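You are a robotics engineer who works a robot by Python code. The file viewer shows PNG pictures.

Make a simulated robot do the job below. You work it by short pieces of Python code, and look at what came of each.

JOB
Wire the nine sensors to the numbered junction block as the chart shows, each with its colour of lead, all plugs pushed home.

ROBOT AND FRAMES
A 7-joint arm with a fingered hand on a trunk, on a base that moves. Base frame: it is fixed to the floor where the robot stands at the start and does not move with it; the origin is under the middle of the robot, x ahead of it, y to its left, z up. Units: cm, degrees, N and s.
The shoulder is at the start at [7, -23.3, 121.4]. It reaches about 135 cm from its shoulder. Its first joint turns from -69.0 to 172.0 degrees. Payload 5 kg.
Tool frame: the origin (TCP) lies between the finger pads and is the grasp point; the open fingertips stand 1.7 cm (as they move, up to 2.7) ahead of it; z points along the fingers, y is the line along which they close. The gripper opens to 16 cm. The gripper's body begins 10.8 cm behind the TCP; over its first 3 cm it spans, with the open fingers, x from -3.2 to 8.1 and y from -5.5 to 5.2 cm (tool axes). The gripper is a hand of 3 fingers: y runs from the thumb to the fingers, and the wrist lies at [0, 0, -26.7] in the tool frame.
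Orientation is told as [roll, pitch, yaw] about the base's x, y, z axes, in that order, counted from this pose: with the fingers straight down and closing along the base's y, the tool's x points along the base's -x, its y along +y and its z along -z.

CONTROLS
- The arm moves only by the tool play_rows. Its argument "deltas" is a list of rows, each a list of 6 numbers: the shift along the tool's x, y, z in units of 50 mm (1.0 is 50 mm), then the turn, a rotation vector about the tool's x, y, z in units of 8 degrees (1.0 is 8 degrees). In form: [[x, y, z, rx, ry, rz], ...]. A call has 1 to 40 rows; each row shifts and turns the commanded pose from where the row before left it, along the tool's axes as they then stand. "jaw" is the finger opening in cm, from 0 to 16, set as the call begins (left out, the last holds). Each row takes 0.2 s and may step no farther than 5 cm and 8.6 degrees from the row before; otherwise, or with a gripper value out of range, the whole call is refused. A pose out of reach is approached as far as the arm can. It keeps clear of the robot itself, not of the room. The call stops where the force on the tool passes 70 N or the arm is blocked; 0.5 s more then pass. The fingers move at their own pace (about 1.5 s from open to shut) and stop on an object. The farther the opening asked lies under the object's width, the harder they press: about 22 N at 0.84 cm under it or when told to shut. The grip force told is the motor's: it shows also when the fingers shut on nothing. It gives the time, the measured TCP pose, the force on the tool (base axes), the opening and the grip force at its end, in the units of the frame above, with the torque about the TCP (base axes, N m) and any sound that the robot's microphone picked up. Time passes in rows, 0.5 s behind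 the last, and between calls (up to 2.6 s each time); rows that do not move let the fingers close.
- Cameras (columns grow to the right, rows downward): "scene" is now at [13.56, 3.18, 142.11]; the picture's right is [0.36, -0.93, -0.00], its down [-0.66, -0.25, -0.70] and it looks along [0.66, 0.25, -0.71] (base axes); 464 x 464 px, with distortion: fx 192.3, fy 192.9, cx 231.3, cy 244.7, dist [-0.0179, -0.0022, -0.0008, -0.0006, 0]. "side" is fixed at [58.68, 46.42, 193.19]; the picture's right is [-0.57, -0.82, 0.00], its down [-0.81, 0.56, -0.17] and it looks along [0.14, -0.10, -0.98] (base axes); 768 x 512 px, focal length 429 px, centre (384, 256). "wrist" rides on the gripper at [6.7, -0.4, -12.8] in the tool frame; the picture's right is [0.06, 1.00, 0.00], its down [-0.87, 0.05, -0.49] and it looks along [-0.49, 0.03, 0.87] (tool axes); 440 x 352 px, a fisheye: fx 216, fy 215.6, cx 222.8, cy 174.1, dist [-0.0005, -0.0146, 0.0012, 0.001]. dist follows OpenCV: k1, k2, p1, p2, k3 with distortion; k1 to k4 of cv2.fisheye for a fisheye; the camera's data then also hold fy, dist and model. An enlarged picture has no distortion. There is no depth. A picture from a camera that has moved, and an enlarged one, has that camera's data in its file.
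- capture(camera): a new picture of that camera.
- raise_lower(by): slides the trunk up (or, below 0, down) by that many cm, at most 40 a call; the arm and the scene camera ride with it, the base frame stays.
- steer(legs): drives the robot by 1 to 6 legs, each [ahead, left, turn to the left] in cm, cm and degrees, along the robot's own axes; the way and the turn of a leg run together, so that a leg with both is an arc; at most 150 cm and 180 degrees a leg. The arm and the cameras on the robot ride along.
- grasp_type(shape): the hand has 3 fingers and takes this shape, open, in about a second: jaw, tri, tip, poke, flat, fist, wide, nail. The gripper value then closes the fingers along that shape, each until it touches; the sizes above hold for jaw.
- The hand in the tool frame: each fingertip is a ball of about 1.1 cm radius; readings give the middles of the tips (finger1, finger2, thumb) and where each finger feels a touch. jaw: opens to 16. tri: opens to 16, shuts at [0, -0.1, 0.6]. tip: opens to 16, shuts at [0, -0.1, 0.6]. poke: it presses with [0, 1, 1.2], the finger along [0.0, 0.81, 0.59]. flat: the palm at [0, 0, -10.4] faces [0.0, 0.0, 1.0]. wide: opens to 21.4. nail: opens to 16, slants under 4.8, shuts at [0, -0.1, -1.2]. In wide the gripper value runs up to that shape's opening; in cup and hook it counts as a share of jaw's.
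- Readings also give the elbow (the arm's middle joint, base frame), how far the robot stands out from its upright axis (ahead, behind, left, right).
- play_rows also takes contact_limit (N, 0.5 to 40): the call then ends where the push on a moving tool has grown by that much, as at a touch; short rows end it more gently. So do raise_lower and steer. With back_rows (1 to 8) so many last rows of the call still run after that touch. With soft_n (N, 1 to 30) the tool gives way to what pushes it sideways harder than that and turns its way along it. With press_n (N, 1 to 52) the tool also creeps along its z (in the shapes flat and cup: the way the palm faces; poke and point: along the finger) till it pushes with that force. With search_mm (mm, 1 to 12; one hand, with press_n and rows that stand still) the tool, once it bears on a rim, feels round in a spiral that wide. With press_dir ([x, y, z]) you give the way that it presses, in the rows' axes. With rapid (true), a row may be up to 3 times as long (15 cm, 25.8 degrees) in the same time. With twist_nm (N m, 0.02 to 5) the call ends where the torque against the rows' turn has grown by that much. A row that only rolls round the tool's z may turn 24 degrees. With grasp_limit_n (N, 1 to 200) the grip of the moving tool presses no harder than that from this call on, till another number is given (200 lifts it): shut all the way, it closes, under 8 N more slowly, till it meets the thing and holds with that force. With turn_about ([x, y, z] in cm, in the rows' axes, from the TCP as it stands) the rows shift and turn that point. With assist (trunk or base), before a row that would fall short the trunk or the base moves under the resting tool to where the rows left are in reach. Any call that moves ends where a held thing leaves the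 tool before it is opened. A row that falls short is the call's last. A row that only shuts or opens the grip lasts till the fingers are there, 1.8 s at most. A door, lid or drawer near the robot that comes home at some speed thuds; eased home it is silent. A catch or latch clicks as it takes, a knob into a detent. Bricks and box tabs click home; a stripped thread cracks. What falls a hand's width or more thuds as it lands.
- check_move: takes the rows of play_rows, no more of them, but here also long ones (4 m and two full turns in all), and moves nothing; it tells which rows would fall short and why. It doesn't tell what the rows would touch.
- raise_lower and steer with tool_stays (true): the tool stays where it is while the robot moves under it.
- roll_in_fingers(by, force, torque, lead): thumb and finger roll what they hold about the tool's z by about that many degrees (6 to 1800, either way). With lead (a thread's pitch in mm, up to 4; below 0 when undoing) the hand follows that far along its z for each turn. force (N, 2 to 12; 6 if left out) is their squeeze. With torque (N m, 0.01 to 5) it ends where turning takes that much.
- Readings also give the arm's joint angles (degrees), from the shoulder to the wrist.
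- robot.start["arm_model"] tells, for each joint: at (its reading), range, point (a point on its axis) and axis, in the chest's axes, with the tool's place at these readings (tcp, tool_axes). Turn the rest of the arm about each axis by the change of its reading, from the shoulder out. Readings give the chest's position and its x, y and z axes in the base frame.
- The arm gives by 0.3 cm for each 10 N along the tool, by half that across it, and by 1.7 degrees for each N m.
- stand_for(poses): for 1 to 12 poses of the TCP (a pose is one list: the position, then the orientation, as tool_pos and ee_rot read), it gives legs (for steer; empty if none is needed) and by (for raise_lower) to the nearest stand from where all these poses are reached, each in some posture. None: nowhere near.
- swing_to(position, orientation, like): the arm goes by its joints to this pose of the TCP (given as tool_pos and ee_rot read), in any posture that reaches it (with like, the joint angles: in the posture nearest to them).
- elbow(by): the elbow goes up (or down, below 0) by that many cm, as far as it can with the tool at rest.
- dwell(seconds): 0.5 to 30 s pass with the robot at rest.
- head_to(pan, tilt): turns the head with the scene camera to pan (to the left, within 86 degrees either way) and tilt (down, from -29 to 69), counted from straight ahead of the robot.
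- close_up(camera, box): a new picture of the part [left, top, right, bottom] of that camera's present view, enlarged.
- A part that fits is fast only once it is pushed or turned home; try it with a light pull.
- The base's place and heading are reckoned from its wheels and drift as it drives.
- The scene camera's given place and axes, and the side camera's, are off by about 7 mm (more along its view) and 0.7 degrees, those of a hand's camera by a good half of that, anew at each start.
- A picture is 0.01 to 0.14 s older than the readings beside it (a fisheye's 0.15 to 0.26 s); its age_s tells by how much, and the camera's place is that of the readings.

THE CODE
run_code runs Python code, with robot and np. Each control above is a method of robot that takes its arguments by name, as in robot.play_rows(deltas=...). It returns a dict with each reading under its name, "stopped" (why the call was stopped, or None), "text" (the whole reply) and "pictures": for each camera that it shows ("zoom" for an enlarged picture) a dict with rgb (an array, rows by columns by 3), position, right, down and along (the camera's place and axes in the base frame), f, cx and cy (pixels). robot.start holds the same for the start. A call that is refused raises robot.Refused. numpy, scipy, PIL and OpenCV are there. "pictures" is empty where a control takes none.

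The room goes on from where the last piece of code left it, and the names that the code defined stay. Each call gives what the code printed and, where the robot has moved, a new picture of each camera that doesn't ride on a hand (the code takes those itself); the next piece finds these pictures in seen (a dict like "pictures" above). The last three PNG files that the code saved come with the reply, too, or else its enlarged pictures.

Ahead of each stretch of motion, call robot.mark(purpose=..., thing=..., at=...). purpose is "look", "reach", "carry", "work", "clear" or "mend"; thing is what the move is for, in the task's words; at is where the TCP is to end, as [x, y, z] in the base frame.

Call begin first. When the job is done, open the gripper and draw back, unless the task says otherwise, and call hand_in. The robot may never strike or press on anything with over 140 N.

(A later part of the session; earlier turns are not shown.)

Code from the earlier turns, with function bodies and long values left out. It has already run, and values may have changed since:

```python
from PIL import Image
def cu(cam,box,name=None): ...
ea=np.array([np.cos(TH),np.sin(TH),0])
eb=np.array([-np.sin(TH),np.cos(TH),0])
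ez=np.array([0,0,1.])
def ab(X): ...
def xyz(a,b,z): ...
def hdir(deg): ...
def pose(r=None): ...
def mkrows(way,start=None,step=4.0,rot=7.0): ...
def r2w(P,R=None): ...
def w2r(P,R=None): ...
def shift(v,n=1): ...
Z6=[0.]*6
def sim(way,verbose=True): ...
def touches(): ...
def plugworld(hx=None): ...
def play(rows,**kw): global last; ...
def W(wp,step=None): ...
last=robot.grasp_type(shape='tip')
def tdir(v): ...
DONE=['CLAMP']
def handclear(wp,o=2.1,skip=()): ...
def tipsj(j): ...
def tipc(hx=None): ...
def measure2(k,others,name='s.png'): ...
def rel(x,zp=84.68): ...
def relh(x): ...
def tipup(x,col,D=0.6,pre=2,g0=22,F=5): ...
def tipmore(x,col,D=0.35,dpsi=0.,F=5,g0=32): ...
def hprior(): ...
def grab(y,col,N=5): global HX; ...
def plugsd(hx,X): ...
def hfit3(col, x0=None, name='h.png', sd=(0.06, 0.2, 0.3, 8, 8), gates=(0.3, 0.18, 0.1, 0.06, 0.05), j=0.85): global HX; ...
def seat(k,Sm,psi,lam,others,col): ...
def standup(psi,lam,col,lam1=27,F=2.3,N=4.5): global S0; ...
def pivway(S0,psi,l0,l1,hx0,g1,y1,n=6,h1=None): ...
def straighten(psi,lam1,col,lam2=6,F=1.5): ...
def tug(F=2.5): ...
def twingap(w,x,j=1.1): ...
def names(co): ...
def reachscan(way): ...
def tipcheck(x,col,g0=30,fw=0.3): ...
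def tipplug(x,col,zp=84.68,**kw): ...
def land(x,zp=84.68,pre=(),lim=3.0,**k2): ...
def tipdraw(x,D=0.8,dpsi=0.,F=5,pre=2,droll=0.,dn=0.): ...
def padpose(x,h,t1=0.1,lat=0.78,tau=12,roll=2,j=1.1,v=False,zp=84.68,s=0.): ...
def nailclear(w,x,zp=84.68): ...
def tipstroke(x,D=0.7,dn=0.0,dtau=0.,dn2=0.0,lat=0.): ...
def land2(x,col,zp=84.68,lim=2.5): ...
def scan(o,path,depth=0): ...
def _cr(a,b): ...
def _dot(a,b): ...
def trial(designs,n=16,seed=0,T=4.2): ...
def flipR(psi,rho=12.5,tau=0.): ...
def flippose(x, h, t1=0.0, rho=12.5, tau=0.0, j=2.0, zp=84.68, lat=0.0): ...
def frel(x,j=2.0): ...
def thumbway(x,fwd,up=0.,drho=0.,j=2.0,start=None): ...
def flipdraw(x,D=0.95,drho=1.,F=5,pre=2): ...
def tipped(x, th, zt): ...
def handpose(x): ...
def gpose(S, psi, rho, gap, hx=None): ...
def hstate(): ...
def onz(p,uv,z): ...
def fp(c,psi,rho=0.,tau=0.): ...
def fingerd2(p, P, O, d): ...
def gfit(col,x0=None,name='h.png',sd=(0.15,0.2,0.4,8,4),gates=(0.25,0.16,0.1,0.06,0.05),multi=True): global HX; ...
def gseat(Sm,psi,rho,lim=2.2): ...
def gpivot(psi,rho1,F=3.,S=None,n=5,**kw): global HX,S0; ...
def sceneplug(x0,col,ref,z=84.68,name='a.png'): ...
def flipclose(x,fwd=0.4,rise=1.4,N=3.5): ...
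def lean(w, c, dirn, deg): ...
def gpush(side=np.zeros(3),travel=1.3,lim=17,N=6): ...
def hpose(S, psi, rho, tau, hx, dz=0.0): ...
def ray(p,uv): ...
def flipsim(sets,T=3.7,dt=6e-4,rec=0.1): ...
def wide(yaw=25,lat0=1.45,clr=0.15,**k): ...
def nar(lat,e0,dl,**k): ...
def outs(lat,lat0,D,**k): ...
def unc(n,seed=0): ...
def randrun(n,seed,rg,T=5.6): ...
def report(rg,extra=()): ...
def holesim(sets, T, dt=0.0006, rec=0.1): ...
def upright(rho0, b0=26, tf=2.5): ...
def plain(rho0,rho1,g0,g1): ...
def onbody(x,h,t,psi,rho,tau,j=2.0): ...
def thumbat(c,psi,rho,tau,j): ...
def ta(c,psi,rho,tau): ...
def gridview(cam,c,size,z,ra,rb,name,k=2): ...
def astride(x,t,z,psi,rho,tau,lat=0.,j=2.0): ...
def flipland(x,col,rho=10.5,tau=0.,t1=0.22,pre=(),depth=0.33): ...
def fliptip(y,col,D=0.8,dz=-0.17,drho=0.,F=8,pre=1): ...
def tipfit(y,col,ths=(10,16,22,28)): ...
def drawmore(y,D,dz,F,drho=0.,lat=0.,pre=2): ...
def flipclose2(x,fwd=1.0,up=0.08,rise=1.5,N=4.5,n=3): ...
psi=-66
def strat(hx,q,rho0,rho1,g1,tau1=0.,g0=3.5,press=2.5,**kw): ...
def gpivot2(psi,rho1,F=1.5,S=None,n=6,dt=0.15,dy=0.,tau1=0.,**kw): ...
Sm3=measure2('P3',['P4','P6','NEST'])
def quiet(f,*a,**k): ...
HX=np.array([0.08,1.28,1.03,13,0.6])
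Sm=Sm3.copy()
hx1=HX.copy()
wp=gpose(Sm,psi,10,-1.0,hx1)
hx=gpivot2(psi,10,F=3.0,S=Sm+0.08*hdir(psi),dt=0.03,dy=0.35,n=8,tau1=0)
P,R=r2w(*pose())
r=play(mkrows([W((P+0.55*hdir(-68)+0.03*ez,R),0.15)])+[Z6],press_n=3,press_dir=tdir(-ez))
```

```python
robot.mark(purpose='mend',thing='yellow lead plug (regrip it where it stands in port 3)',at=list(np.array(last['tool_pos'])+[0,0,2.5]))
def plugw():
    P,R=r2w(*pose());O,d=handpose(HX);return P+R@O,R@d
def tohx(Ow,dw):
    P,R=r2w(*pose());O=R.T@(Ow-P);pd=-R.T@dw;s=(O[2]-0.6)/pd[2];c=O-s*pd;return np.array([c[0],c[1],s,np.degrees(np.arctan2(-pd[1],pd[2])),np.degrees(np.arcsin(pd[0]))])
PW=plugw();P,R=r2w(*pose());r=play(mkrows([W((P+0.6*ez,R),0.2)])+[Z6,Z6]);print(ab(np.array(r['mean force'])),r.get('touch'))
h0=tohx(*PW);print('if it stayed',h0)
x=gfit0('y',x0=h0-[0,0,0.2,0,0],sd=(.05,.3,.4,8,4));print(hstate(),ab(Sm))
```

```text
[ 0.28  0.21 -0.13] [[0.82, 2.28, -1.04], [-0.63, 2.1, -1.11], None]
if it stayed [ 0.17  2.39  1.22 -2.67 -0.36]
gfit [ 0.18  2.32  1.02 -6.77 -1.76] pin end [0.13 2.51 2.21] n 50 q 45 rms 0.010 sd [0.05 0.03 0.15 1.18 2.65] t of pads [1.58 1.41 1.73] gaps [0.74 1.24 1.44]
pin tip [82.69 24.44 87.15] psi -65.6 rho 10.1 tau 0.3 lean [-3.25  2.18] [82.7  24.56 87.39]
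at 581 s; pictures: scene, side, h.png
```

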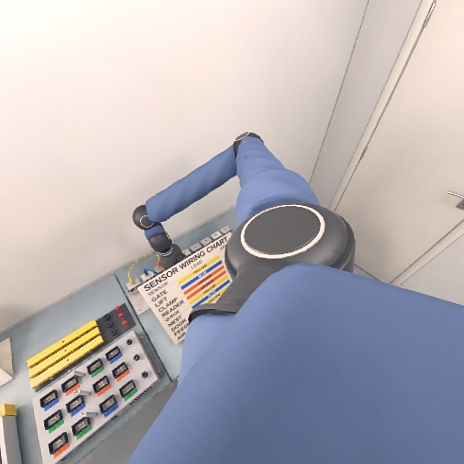

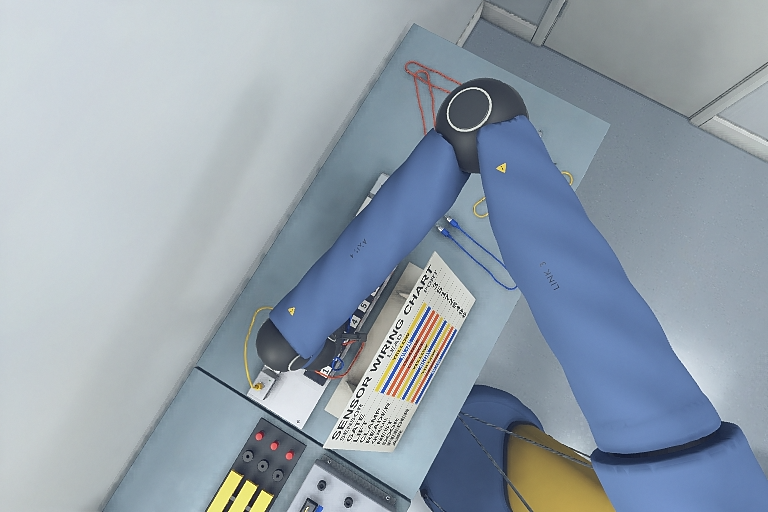

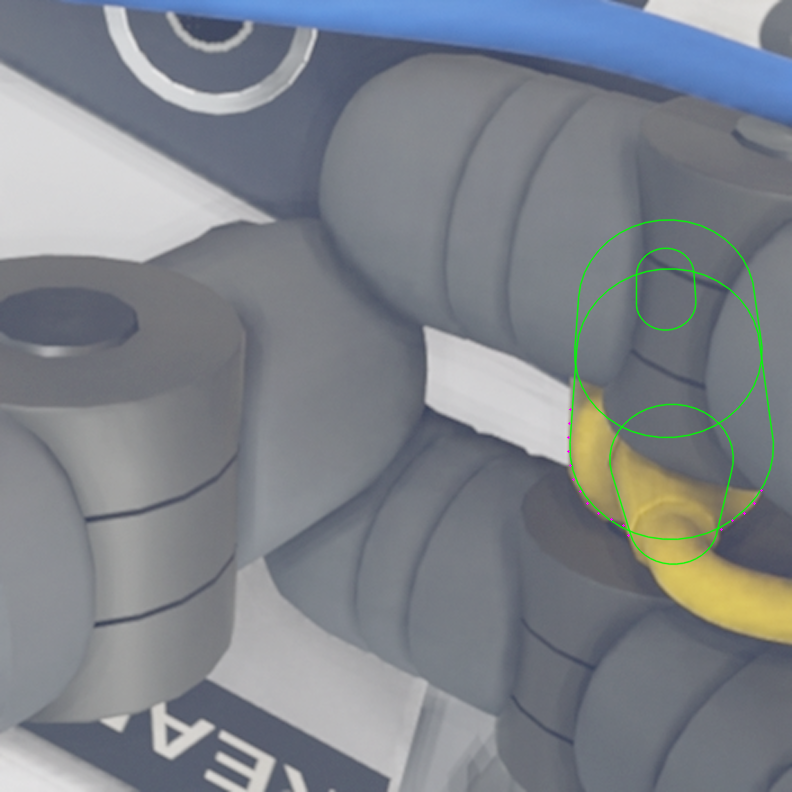

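```python
def rise(dv,n=3,col='y',**kw):
    global PW
    PW=plugw();P,R=r2w(*pose());r=play(mkrows([W((P+dv,R),np.linalg.norm(dv)/n*1.02)])+[Z6,Z6],**kw);print(r['stopped'],ab(np.array(r['mean force'])),r.get('touch'),r['fingertips'])
    h0=tohx(*PW);print('if it stayed',h0);x=gfit0(col,x0=h0,sd=(.08,.3,.4,8,4));print(hstate(),ab(Sm))
rise(0.55*ez)
```

```text
None [ 0.48 -0.42 -0.14] [None, [-0.55, 2.08, -0.63], None] [[1.49, 0.31, 0.32], [-1.48, -0.03, 0.44], [0.01, -0.94, 0.27]]
if it stayed [ 0.19  2.2   1.71 -6.67 -1.76]
gfit [ 0.18  2.29  1.5  -7.61 -1.14] pin end [0.14 2.57 2.68] n 37 q 31 rms 0.013 sd [0.07 0.04 0.16 1.48 2.99] t of pads [2.07 1.93 2.25] gaps [0.71 1.22 1.4 ]
pin tip [82.6  24.55 87.34] psi -65.6 rho 10.0 tau 0.3 lean [-2.3   1.59] [82.7  24.56 87.39]
at 583 s; pictures: scene, side, h.png
```

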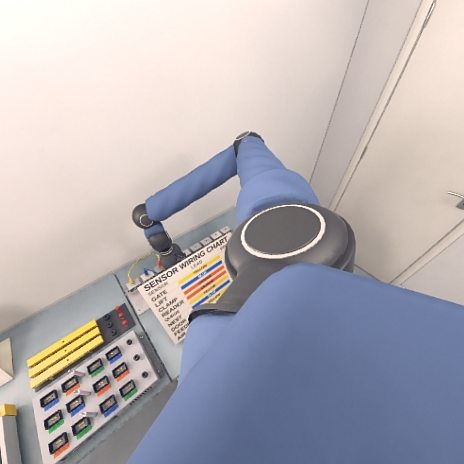

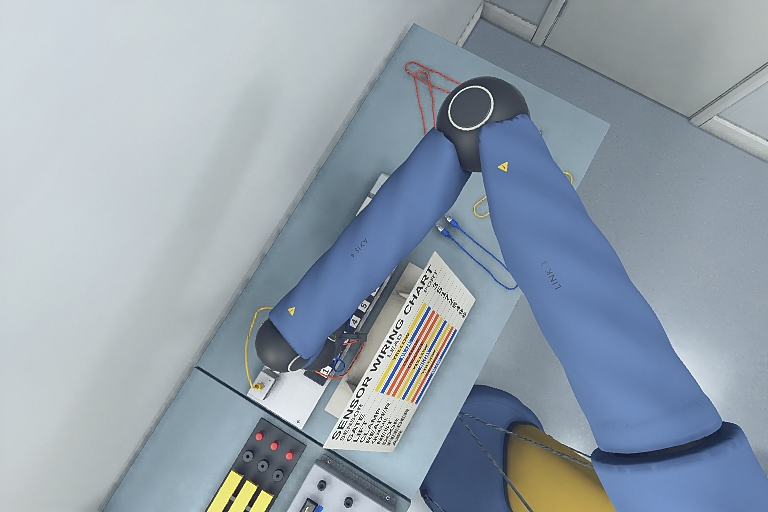

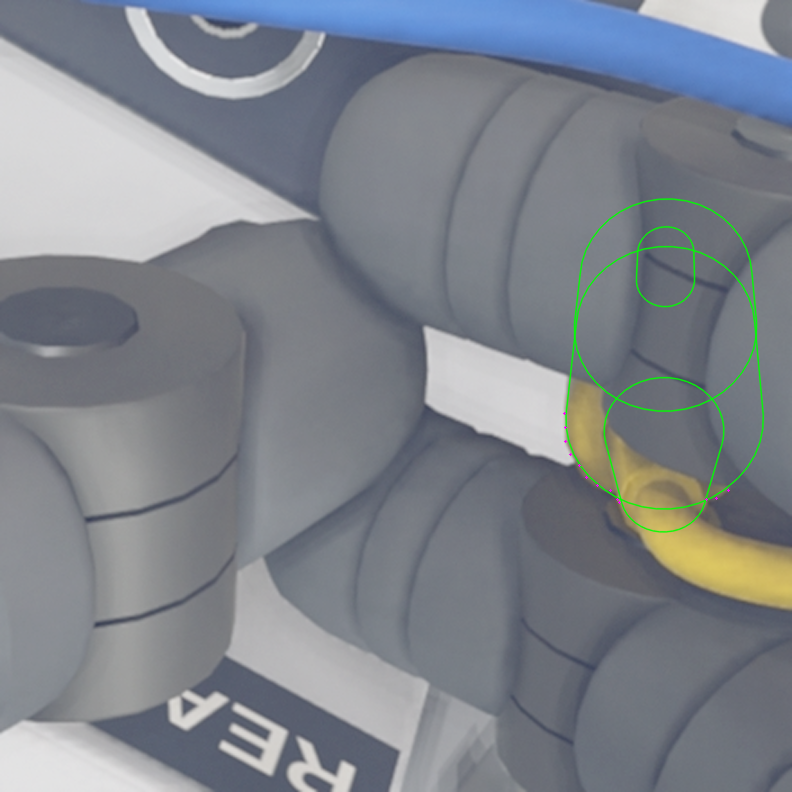

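```python
def cage(S,psi,rho,t,y,x=0.,tau=0.,depth=0.35):
    # upright plug with its pin `depth` in S; its axis passes the tool point (x,y,0.5) at t above the face
    R=flipR(psi,rho,tau);return S+(0.9-depth+t)*ez-R@np.array([x,y,0.5]),R
def step(wp,n=4,col='y',sd=(.08,.3,.4,8,4),**kw):
    global PW
    PW=plugw();P,R=r2w(*pose());r=play(mkrows([W(wp,np.linalg.norm(wp[0]-P)/n*1.02)],rot=2.5)+[Z6,Z6],**kw);print(r['stopped'],ab(np.array(r['mean force'])),r.get('touch'),r['fingertips'],r['opening'],r['grip_force'])
    h0=tohx(*PW);print('if it stayed',h0);x=gfit0(col,x0=h0,sd=sd);print(hstate(),ab(Sm))
P,R=r2w(*pose());print(tohx(Sm+0.55*ez,ez))
wp=cage(Sm,-66,7,3.35,1.45,x=0.1);print(ab(wp[0]-P),handclear(wp,0.0))
step(wp,5)
Image.fromarray(cu('wrist',[170,110,310,250])['rgb']).resize((880,880),Image.LANCZOS).save('w.png')
```

```text
[  0.04   2.17   1.82 -10.     0.3 ]
[-0.22  0.62  1.24] sens 4.0 block 2.9 wall 24.3 table 6.3 plug 3.5 P1
None [ 0.09  0.22 -0.05] None [[1.49, 0.31, 0.32], [-1.48, -0.03, 0.44], [-0.03, -0.9, 0.24]] 0.0 13.7
if it stayed [ 0.33  1.69  2.98 -4.92 -1.36]
gfit [ 0.31  1.67  2.83 -4.96 -1.46] pin end [0.23 1.97 4.01] n 10 q 10 rms 0.003 sd [0.07 0.1  0.2  7.82 3.95] t of pads [3.25 3.09 3.4 ] gaps [0.16 0.85 0.8 ]
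pin tip [82.62 24.55 87.5 ] psi -66.1 rho 7.3 tau 0.1 lean [-2.38  1.51] [82.7  24.56 87.39]
at 584 s; pictures: scene, side, h.png, w.png
```

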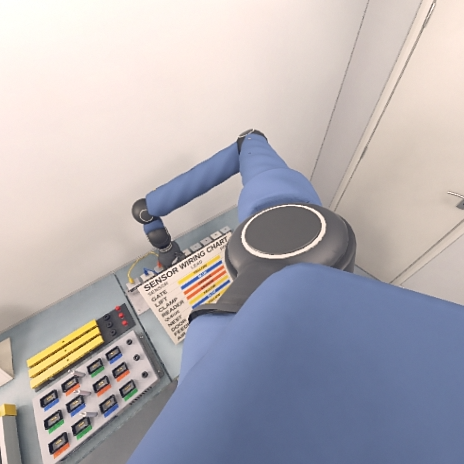

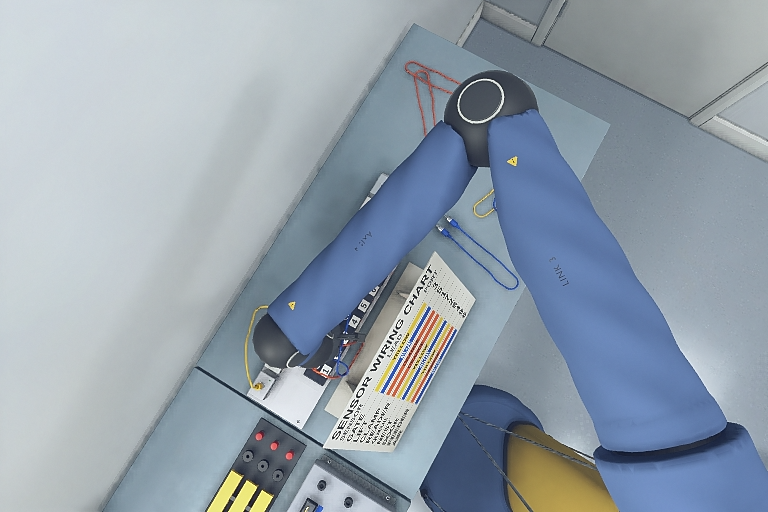

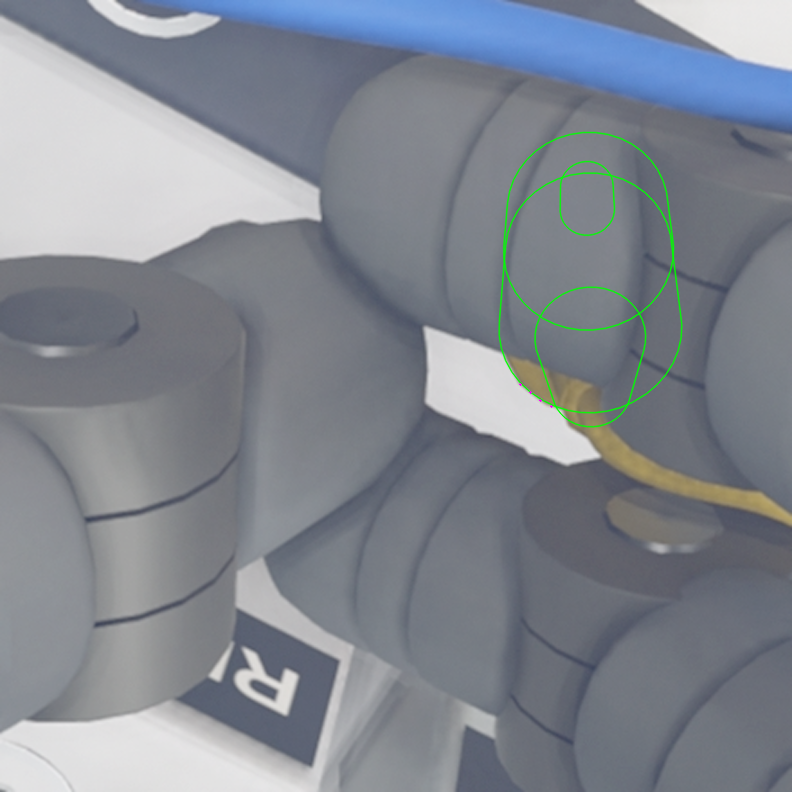

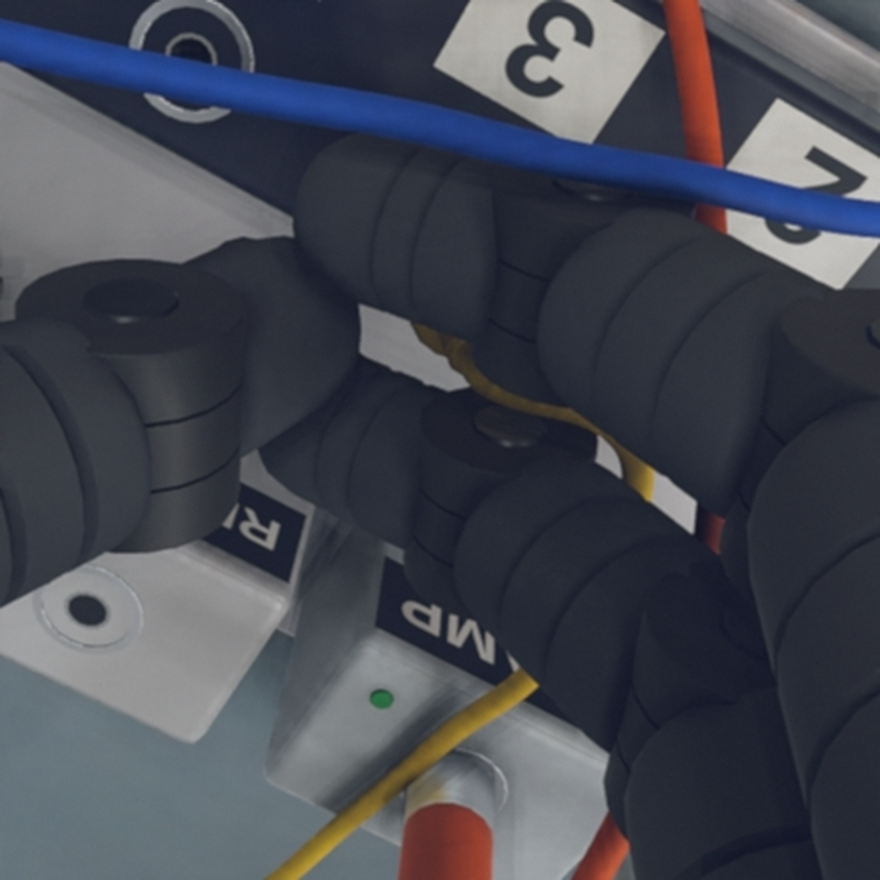

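```python
wp=cage(Sm+0.08*hdir(-156),-66,2,3.8,0.5,x=0.0);P,R=r2w(*pose());print(ab(wp[0]-P),handclear(wp,0.5))
step(wp,4,jaw=0.55,grasp_limit_n=4)
Image.fromarray(cu('wrist',[170,110,310,250])['rgb']).resize((880,880),Image.LANCZOS).save('w.png')
```

```text
[-0.58  0.77  0.23] sens 4.8 block 3.2 wall 24.3 table 6.7 plug 3.5 P1
None [ 0.19 -0.85  0.4 ] [[0.63, 1.17, 1.33], None, None] [[1.53, 1.4, 0.72], [-1.47, 1.53, 0.73], [0.0, -1.45, 0.37]] 0.69 0.0
if it stayed [ 0.12  0.79  3.25  0.34 -1.96]
gfit [ 0.15  1.4   3.34 11.28 -1.47] pin end [0.05 0.63 4.46] n 85 q 75 rms 0.009 sd [0.07 0.05 0.14 0.83 1.06] t of pads [3.26 3.2  3.  ] gaps [-0.23  0.02  1.09]
pin tip [82.63 24.4  87.49] psi -66.0 rho 2.0 tau -0.4 lean [-6.34 11.57] [82.7  24.56 87.39]
at 586 s; pictures: scene, side, h.png, w.png
```

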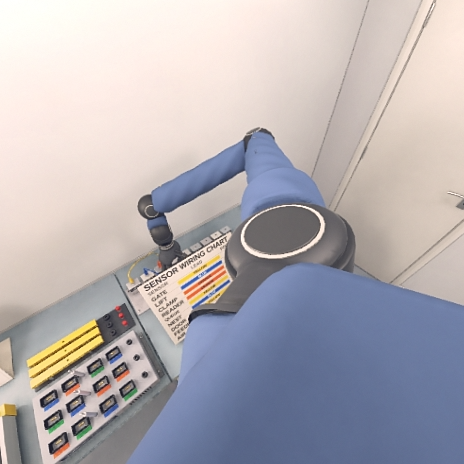

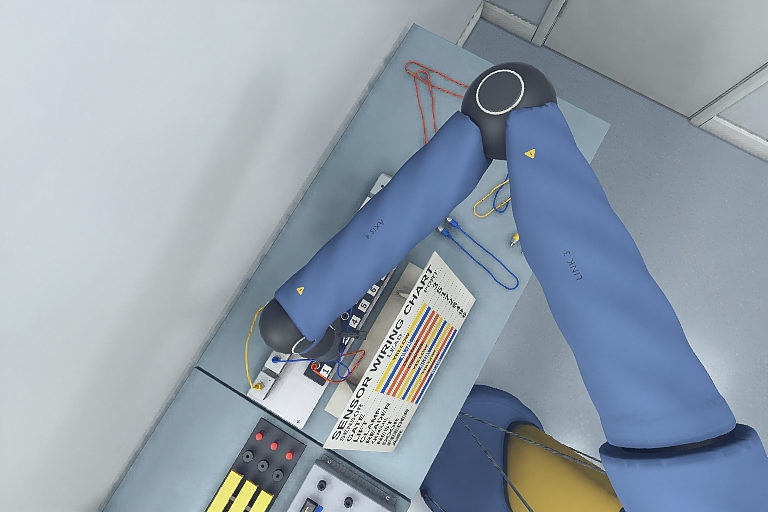

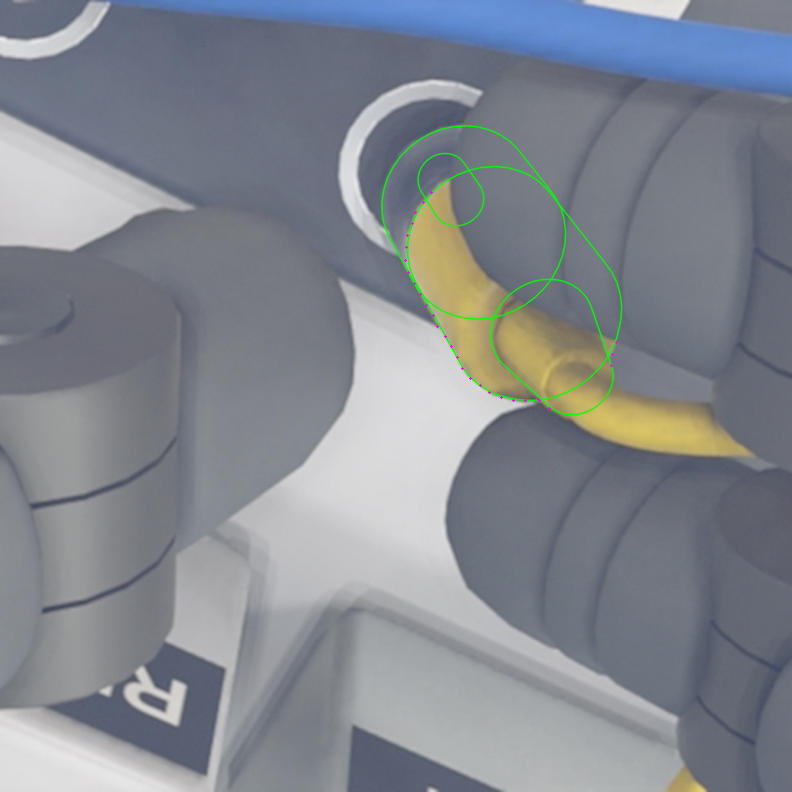

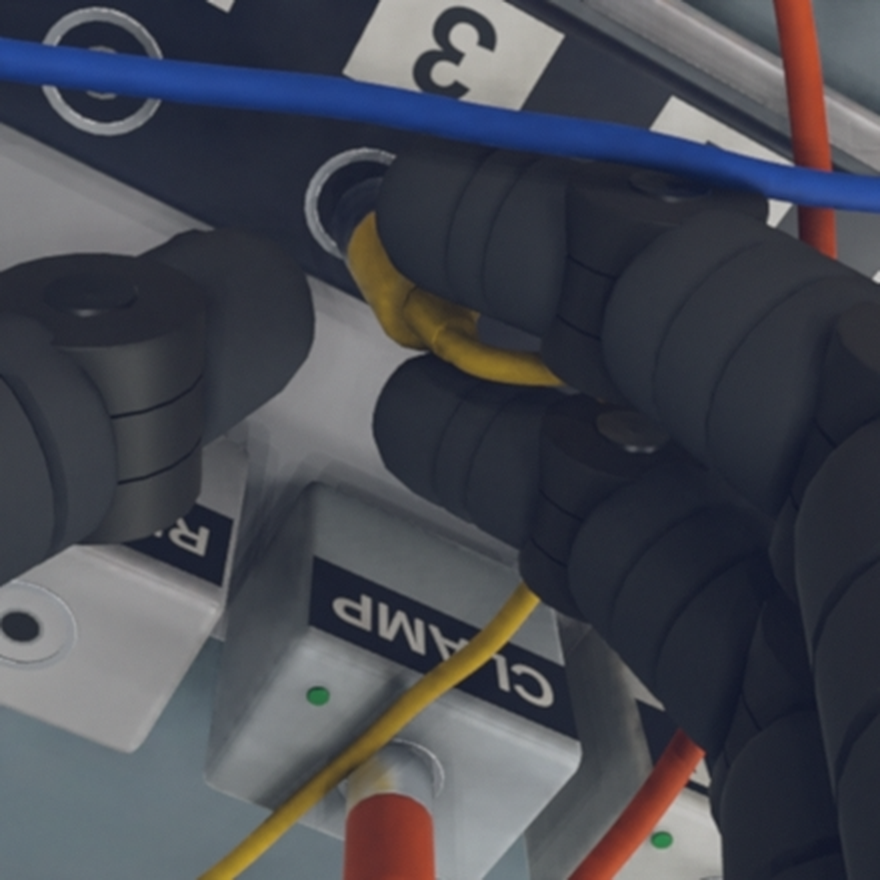

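```python
Sm4=measure2('P3',['P4','P6','NEST']);P,R=r2w(*pose());tips=np.array(last['fingertips']);c=P+R@tips[:2].mean(0);print('balls',ab(c),'socket',ab(Sm4))
dv=np.r_[(Sm4-c)[:2],0]+0.03*hdir(-66);print(ab(dv))
r=play(mkrows([W((P-0.3*ez,R),0.15)])+[Z6]+shift(dv,5)+[Z6],press_n=3,press_dir=tdir(-ez));print(r['stopped'],ab(np.array(r['ft_force'])),r.get('touch'),r['fingertips']);touches()
x=gfit0('y',x0=[0,1.4,3.3,-1,0],sd=(.05,.3,.4,8,4));print(hstate(),ab(Sm4))
```

```text
P3 off [-0.09  0.22] q 0.30
   P4 off [-0.09  0.22] q 0.47
   P6 off [-0.06  0.19] q 0.75
   NEST off [-0.05  0.21] q 0.49
socket shift [-0.16  0.07  0.07] rot [-0.11  0.07  0.26] sd [0.02 0.01 0.04] px 0.7 ['P3', 'P4', 'P6', 'NEST']
pin end - socket [-0.09  0.05  0.03]
balls [82.28 25.3  91.49] socket [82.72 24.34 87.46]
[ 0.45 -0.98  0.  ]
None [-0.65  0.97  1.8 ] [[0.73, 1.34, 1.12], [-0.68, 1.17, 1.11], None] [[1.52, 1.4, 0.63], [-1.45, 1.26, 0.74], [0.0, -1.45, 0.37]]
   touch [array([82.  , 24.06, 90.86]), array([83.36, 24.48, 90.87]), None] tips [array([81.25, 23.81, 91.35]), array([84.02, 24.89, 91.23]), array([83.8 , 21.84, 91.7 ])]
gfit [ 0.    1.26  3.39 -3.16  0.46] pin end [0.04 1.48 4.58] n 68 q 64 rms 0.007 sd [0.05 0.02 0.12 0.83 3.46] t of pads [3.34 3.26 3.77] gaps [-0.09 -0.15  0.94]
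pin tip [82.6  24.36 87.09] psi -66.0 rho 1.9 tau -0.4 lean [ 1.3 -0.8] [82.72 24.34 87.46]
at 588 s; pictures: scene, side, s.png, h.png
```

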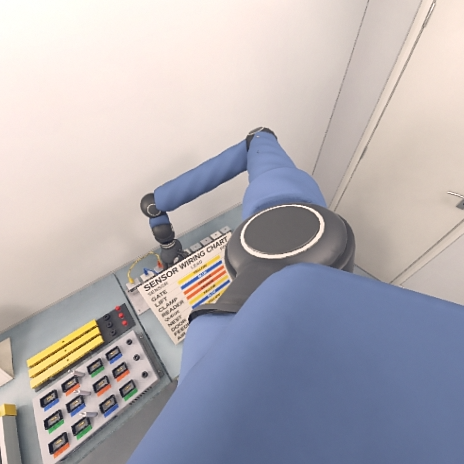

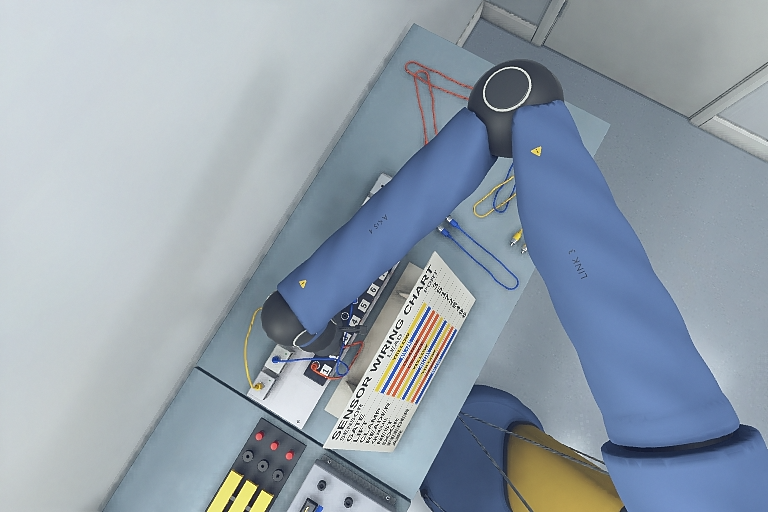

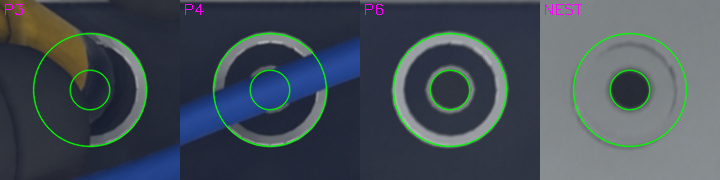

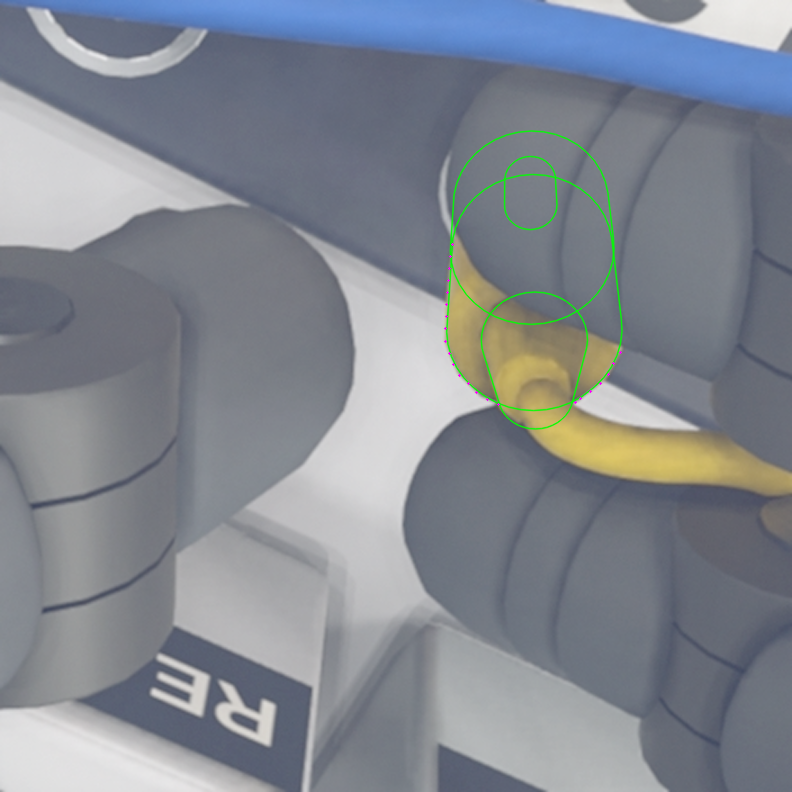

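```python
robot.mark(purpose='work',thing='yellow lead plug into port 3',at=list(np.array(last['tool_pos'])-[0,0,1.3]))
P0=pose()[0].copy();r=play(shift(-1.8*ez,1)+shift(0.4*ez,1));print('heard',r.get('heard'),r['stopped'],ab(np.array(r['ft_force'])),'down %.2f'%(P0[2]-pose()[0][2]),r['fingertips'],r.get('touch'));touches()
x=gfit0('y',x0=[0,1.3,2.5,-2,0],sd=(.05,.3,.6,8,4));print(hstate(),ab(Sm4))
```

```text
heard None None [-2.26  0.83  6.2 ] down 1.23 [[1.48, 1.4, 0.74], [-1.49, 1.25, 0.55], [0.0, -1.45, 0.37]] [[0.76, 1.33, 0.73], [-0.7, 1.21, 0.67], None]
   touch [array([82.2 , 24.05, 90.03]), array([83.59, 24.53, 90.08]), None] tips [array([81.52, 23.82, 90.02]), array([84.29, 24.89, 90.19]), array([84.02, 21.83, 90.46])]
gfit [ 0.01  1.17  2.35 -5.01  1.25] pin end [0.07 1.43 3.53] n 94 q 87 rms 0.009 sd [0.05 0.01 0.09 0.59 2.27] t of pads [2.15 2.42 2.8 ] gaps [-0.13 -0.11  0.83]
pin tip [82.81 24.34 86.92] psi -66.1 rho 1.6 tau -0.4 lean [ 2.89 -2.44] [82.72 24.34 87.46]
at 589 s; pictures: scene, side, h.png
```

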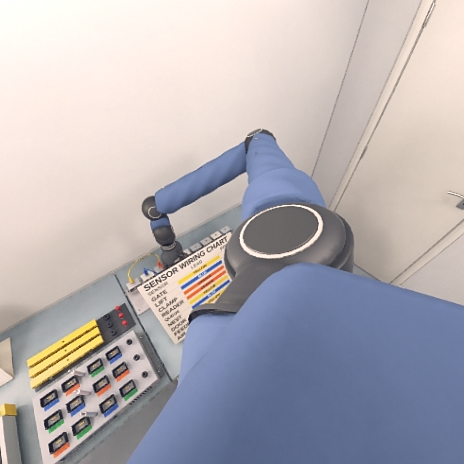

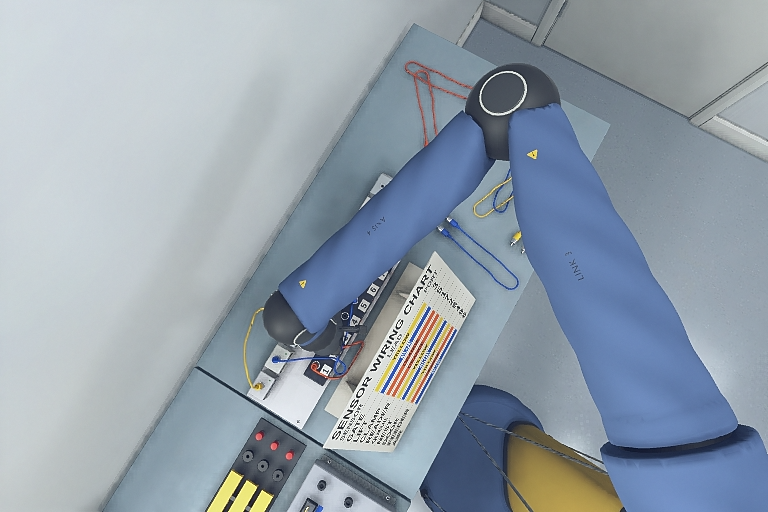

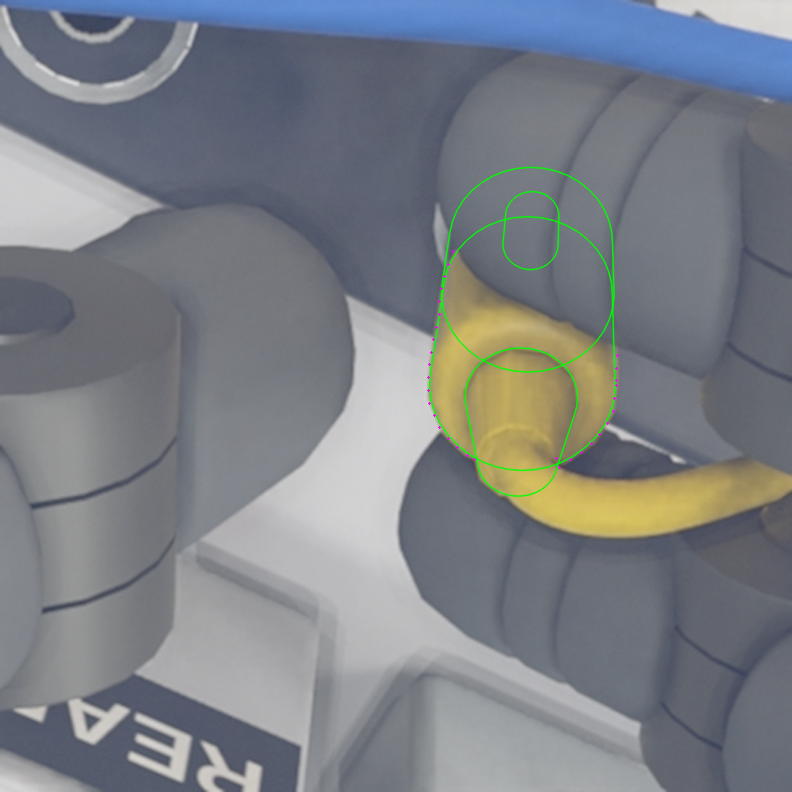

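```python
def rep(r,S,col='y',x0=None,sd=(.04,.2,.4,6,3),P0=None):
    x=quiet(gfit0,col,x0=HX if x0 is None else x0,sd=sd,multi=False);P,R=r2w(*pose());e=ab(P+R@tipc()-S)-[0,0,0.3]
    print('heard',r.get('heard'),r['stopped'] and r['stopped'][:50],'F',ab(np.array(r.get('mean force',r['ft_force']))),'z %.2f'%P[2],'hx',x,'pin',e,'lean',np.degrees(ab(plugworld()[1])[:2]).round(1),'tips y',[t[1] for t in r['fingertips']],'g',r['grip_force'],'th',(r.get('touch') or [0,0,None])[2])
r=play(shift(-0.18*ea+0.1*eb,2)+[Z6]*3);rep(r,Sm4)
r=play(shift(-0.25*ez,3)+[Z6]*3);rep(r,Sm4)
```

```text
heard None None F [0.72 0.31 5.08] z 90.71 hx [ 0.01  1.17  2.37 -4.56  0.78] pin [-0.01  0.01 -0.64] lean [ 2.  -2.2] tips y [1.32, 1.25, -1.45] g 0.1 th None
heard None None F [0.85 1.15 9.28] z 90.71 hx [ 0.    1.15  2.25 -4.03 -0.29] pin [-0.06  0.07 -0.53] lean [ 0.8 -2.3] tips y [1.32, 1.25, -1.45] g 0.1 th None
at 591 s; pictures: scene, side, h.png
```

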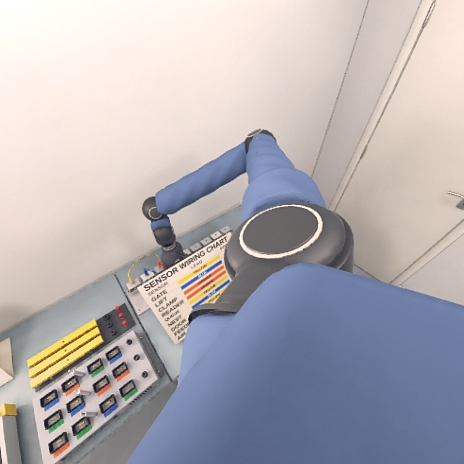

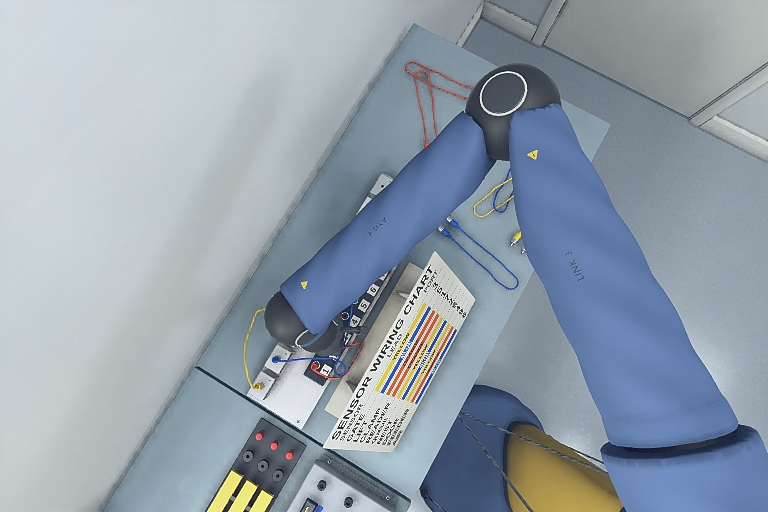

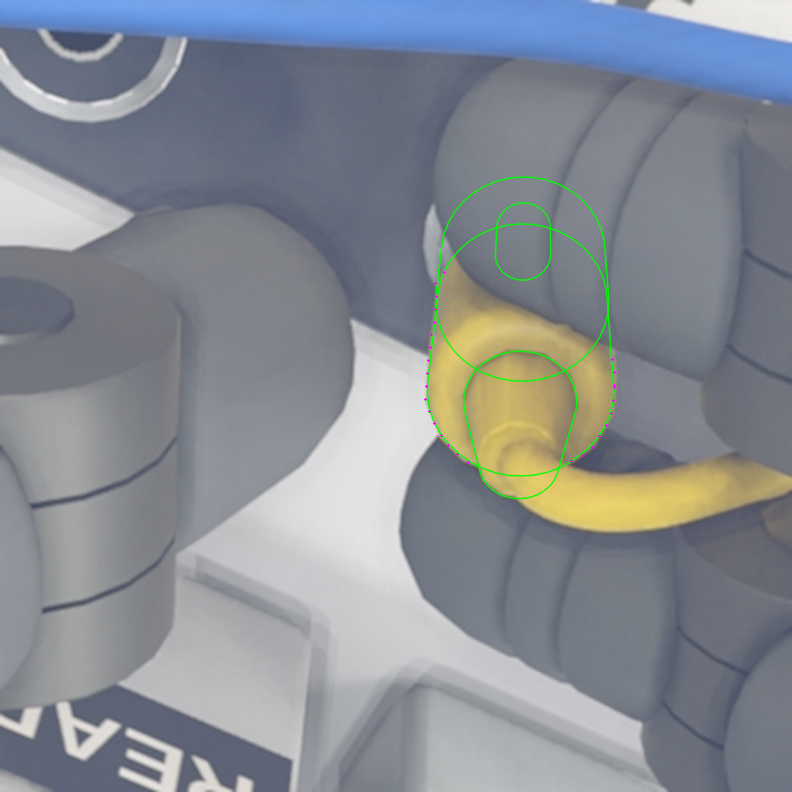

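```python
for i in range(3):
    r=play(shift(-0.13*ez-0.02*ea+0.03*eb,2)+[Z6]*2);rep(r,Sm4)
    if r.get('heard'): break
```

```text
heard None None F [1.44 1.22 8.16] z 90.57 hx [-0.    1.19  2.23 -2.   -0.59] pin [-0.03  0.11 -0.65] lean [-0.3 -0.6] tips y [1.32, 1.41, -1.45] g 0.0 th None
heard None None F [1.47 0.63 8.94] z 90.34 hx [-0.01  1.2   2.27 -1.25 -1.33] pin [ 0.05  0.11 -0.92] lean [-1.3 -0.2] tips y [1.25, 1.41, -1.45] g 0.1 th None
heard snap None F [1.23 1.47 9.04] z 90.28 hx [-0.01  1.16  2.16  0.69 -1.34] pin [-0.09  0.15 -0.86] lean [-2.1  1.6] tips y [1.34, 1.43, -1.45] g 0.0 th None
at 594 s; pictures: scene, side, h.png
```

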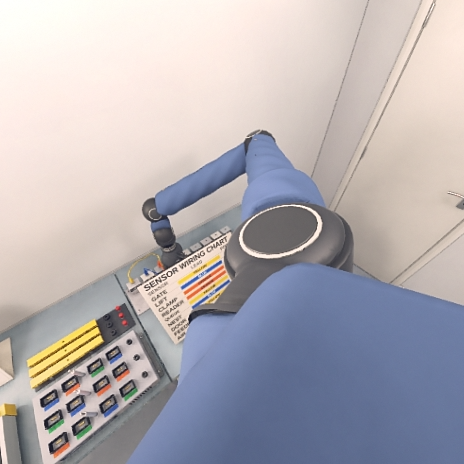

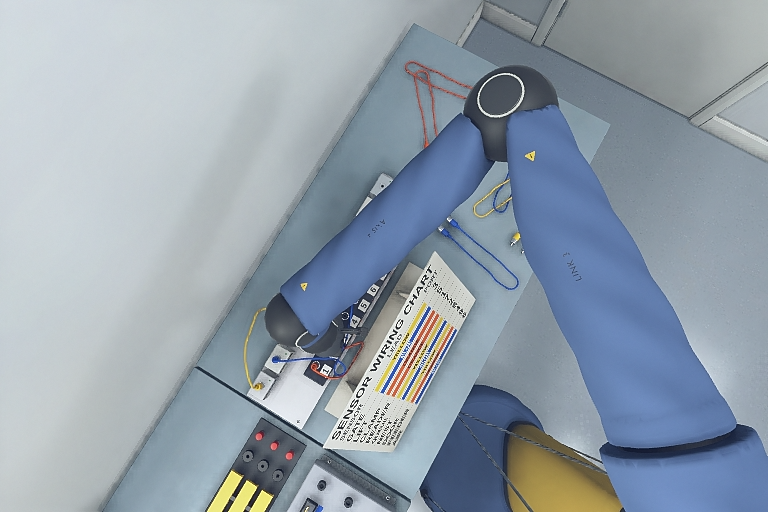

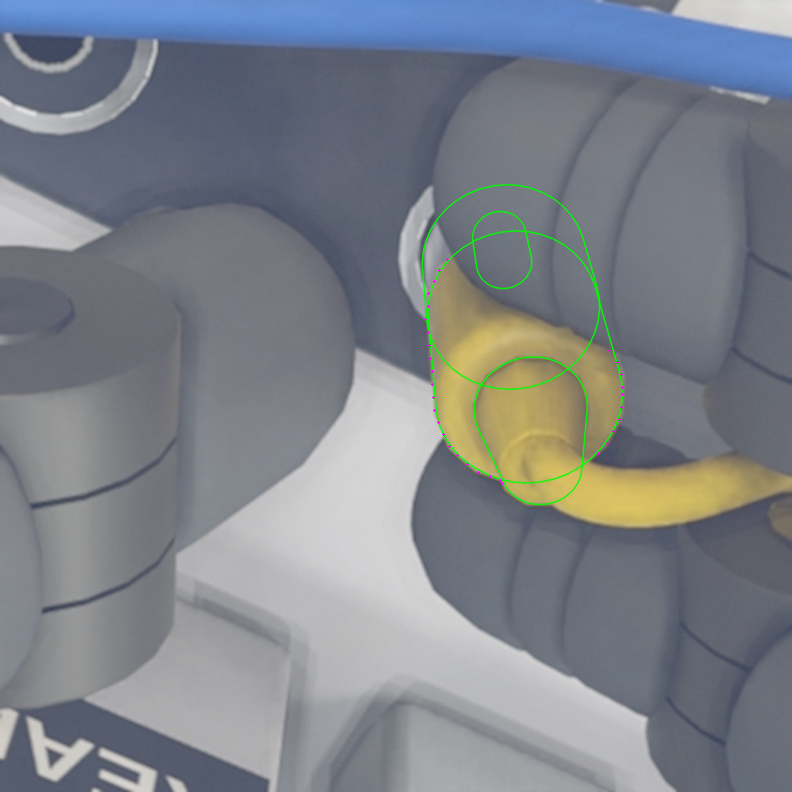

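```python
f=tug(2.5);rep(last,Sm4)
if f<-1.5 and not last.get('heard'):
    DONE.append('P3');robot.mark(purpose='clear',thing='yellow lead plug in port 3',at=list(np.array(last['tool_pos'])+[0,0,10]))
    r=play(shift(-0.4*ez,2)+shift(-0.45*ez+0.7*hdir(114),5)+[Z6]*2,contact_limit=14);rep(r,Sm4,x0=HX+[0,-0.6,-0.3,0,0])
```

```text
pull: force [ 0.6  -1.08 -1.95] up 0.25 heard None
heard None None F [ 0.6  -1.08 -1.95] z 90.53 hx [-0.01  1.31  2.4   1.44 -2.01] pin [ 0.03  0.18 -0.86] lean [-2.8  2.3] tips y [1.39, 1.47, -1.45] g 0.1 th None
heard None None F [ 1.85 -0.98  7.69] z 89.87 hx [-0.01  0.89  1.86  6.2  -1.1 ] pin [-0.1   0.02 -0.95] lean [-4.   6.9] tips y [1.56, 1.24, -1.45] g 0.1 th None
at 597 s; pictures: scene, side, h.png
```

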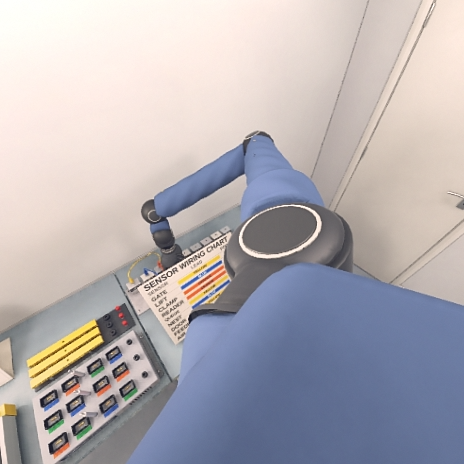

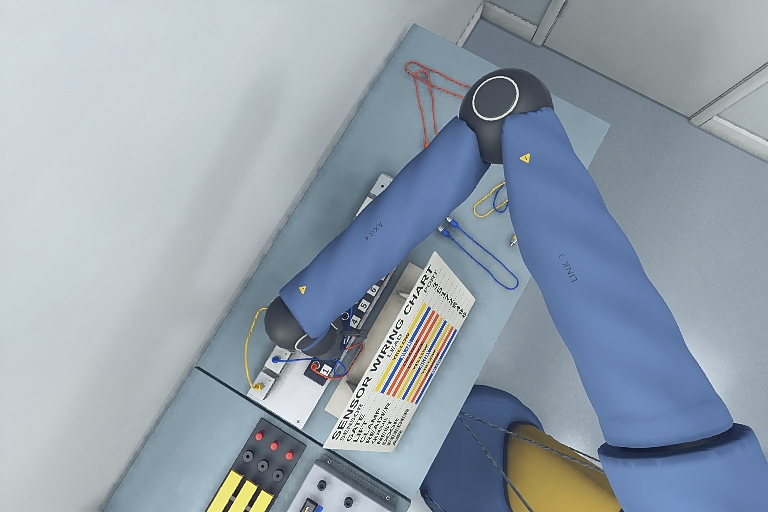

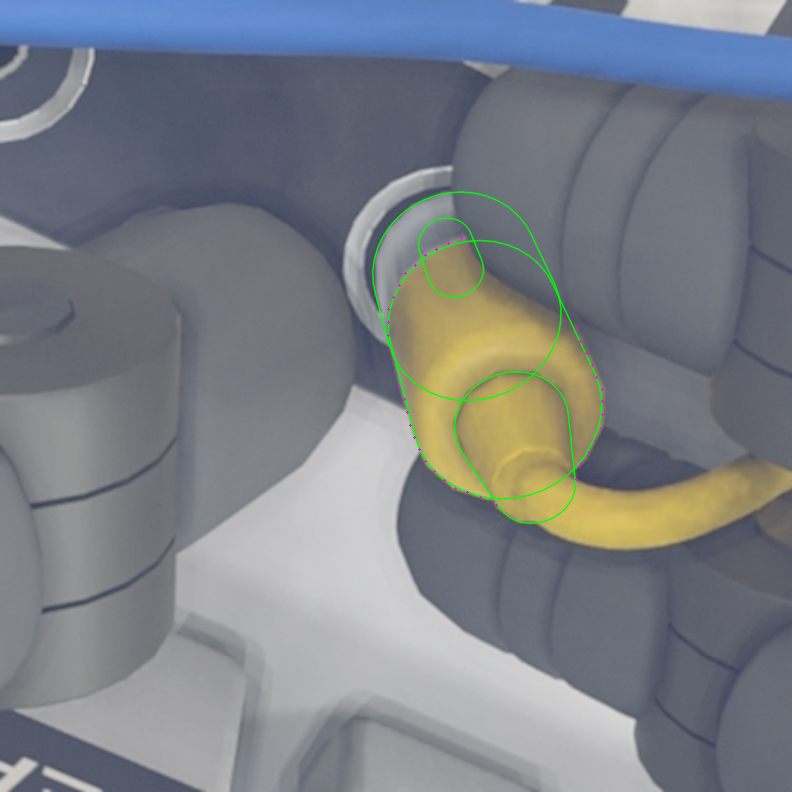

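```python
r=play(shift(-0.25*ez,1)+[Z6]+shift(0.4*ez,1)+[Z6]*2,jaw=1.8);rep(r,Sm4,x0=HX+[0,-0.2,0,-6,0]);print(r.get('touch'))
Image.fromarray(cu('wrist',[170,110,310,250])['rgb']).resize((880,880),Image.LANCZOS).save('w.png')
```

```text
heard None None F [ 0.54 -0.86  1.38] z 89.85 hx [0.   0.79 2.16 7.73 3.85] pin [-0.27 -0.22 -1.25] lean [ 0.  10.4] tips y [2.02, 2.14, -2.11] g 0.0 th None
None
at 599 s; pictures: scene, side, h.png, w.png
```

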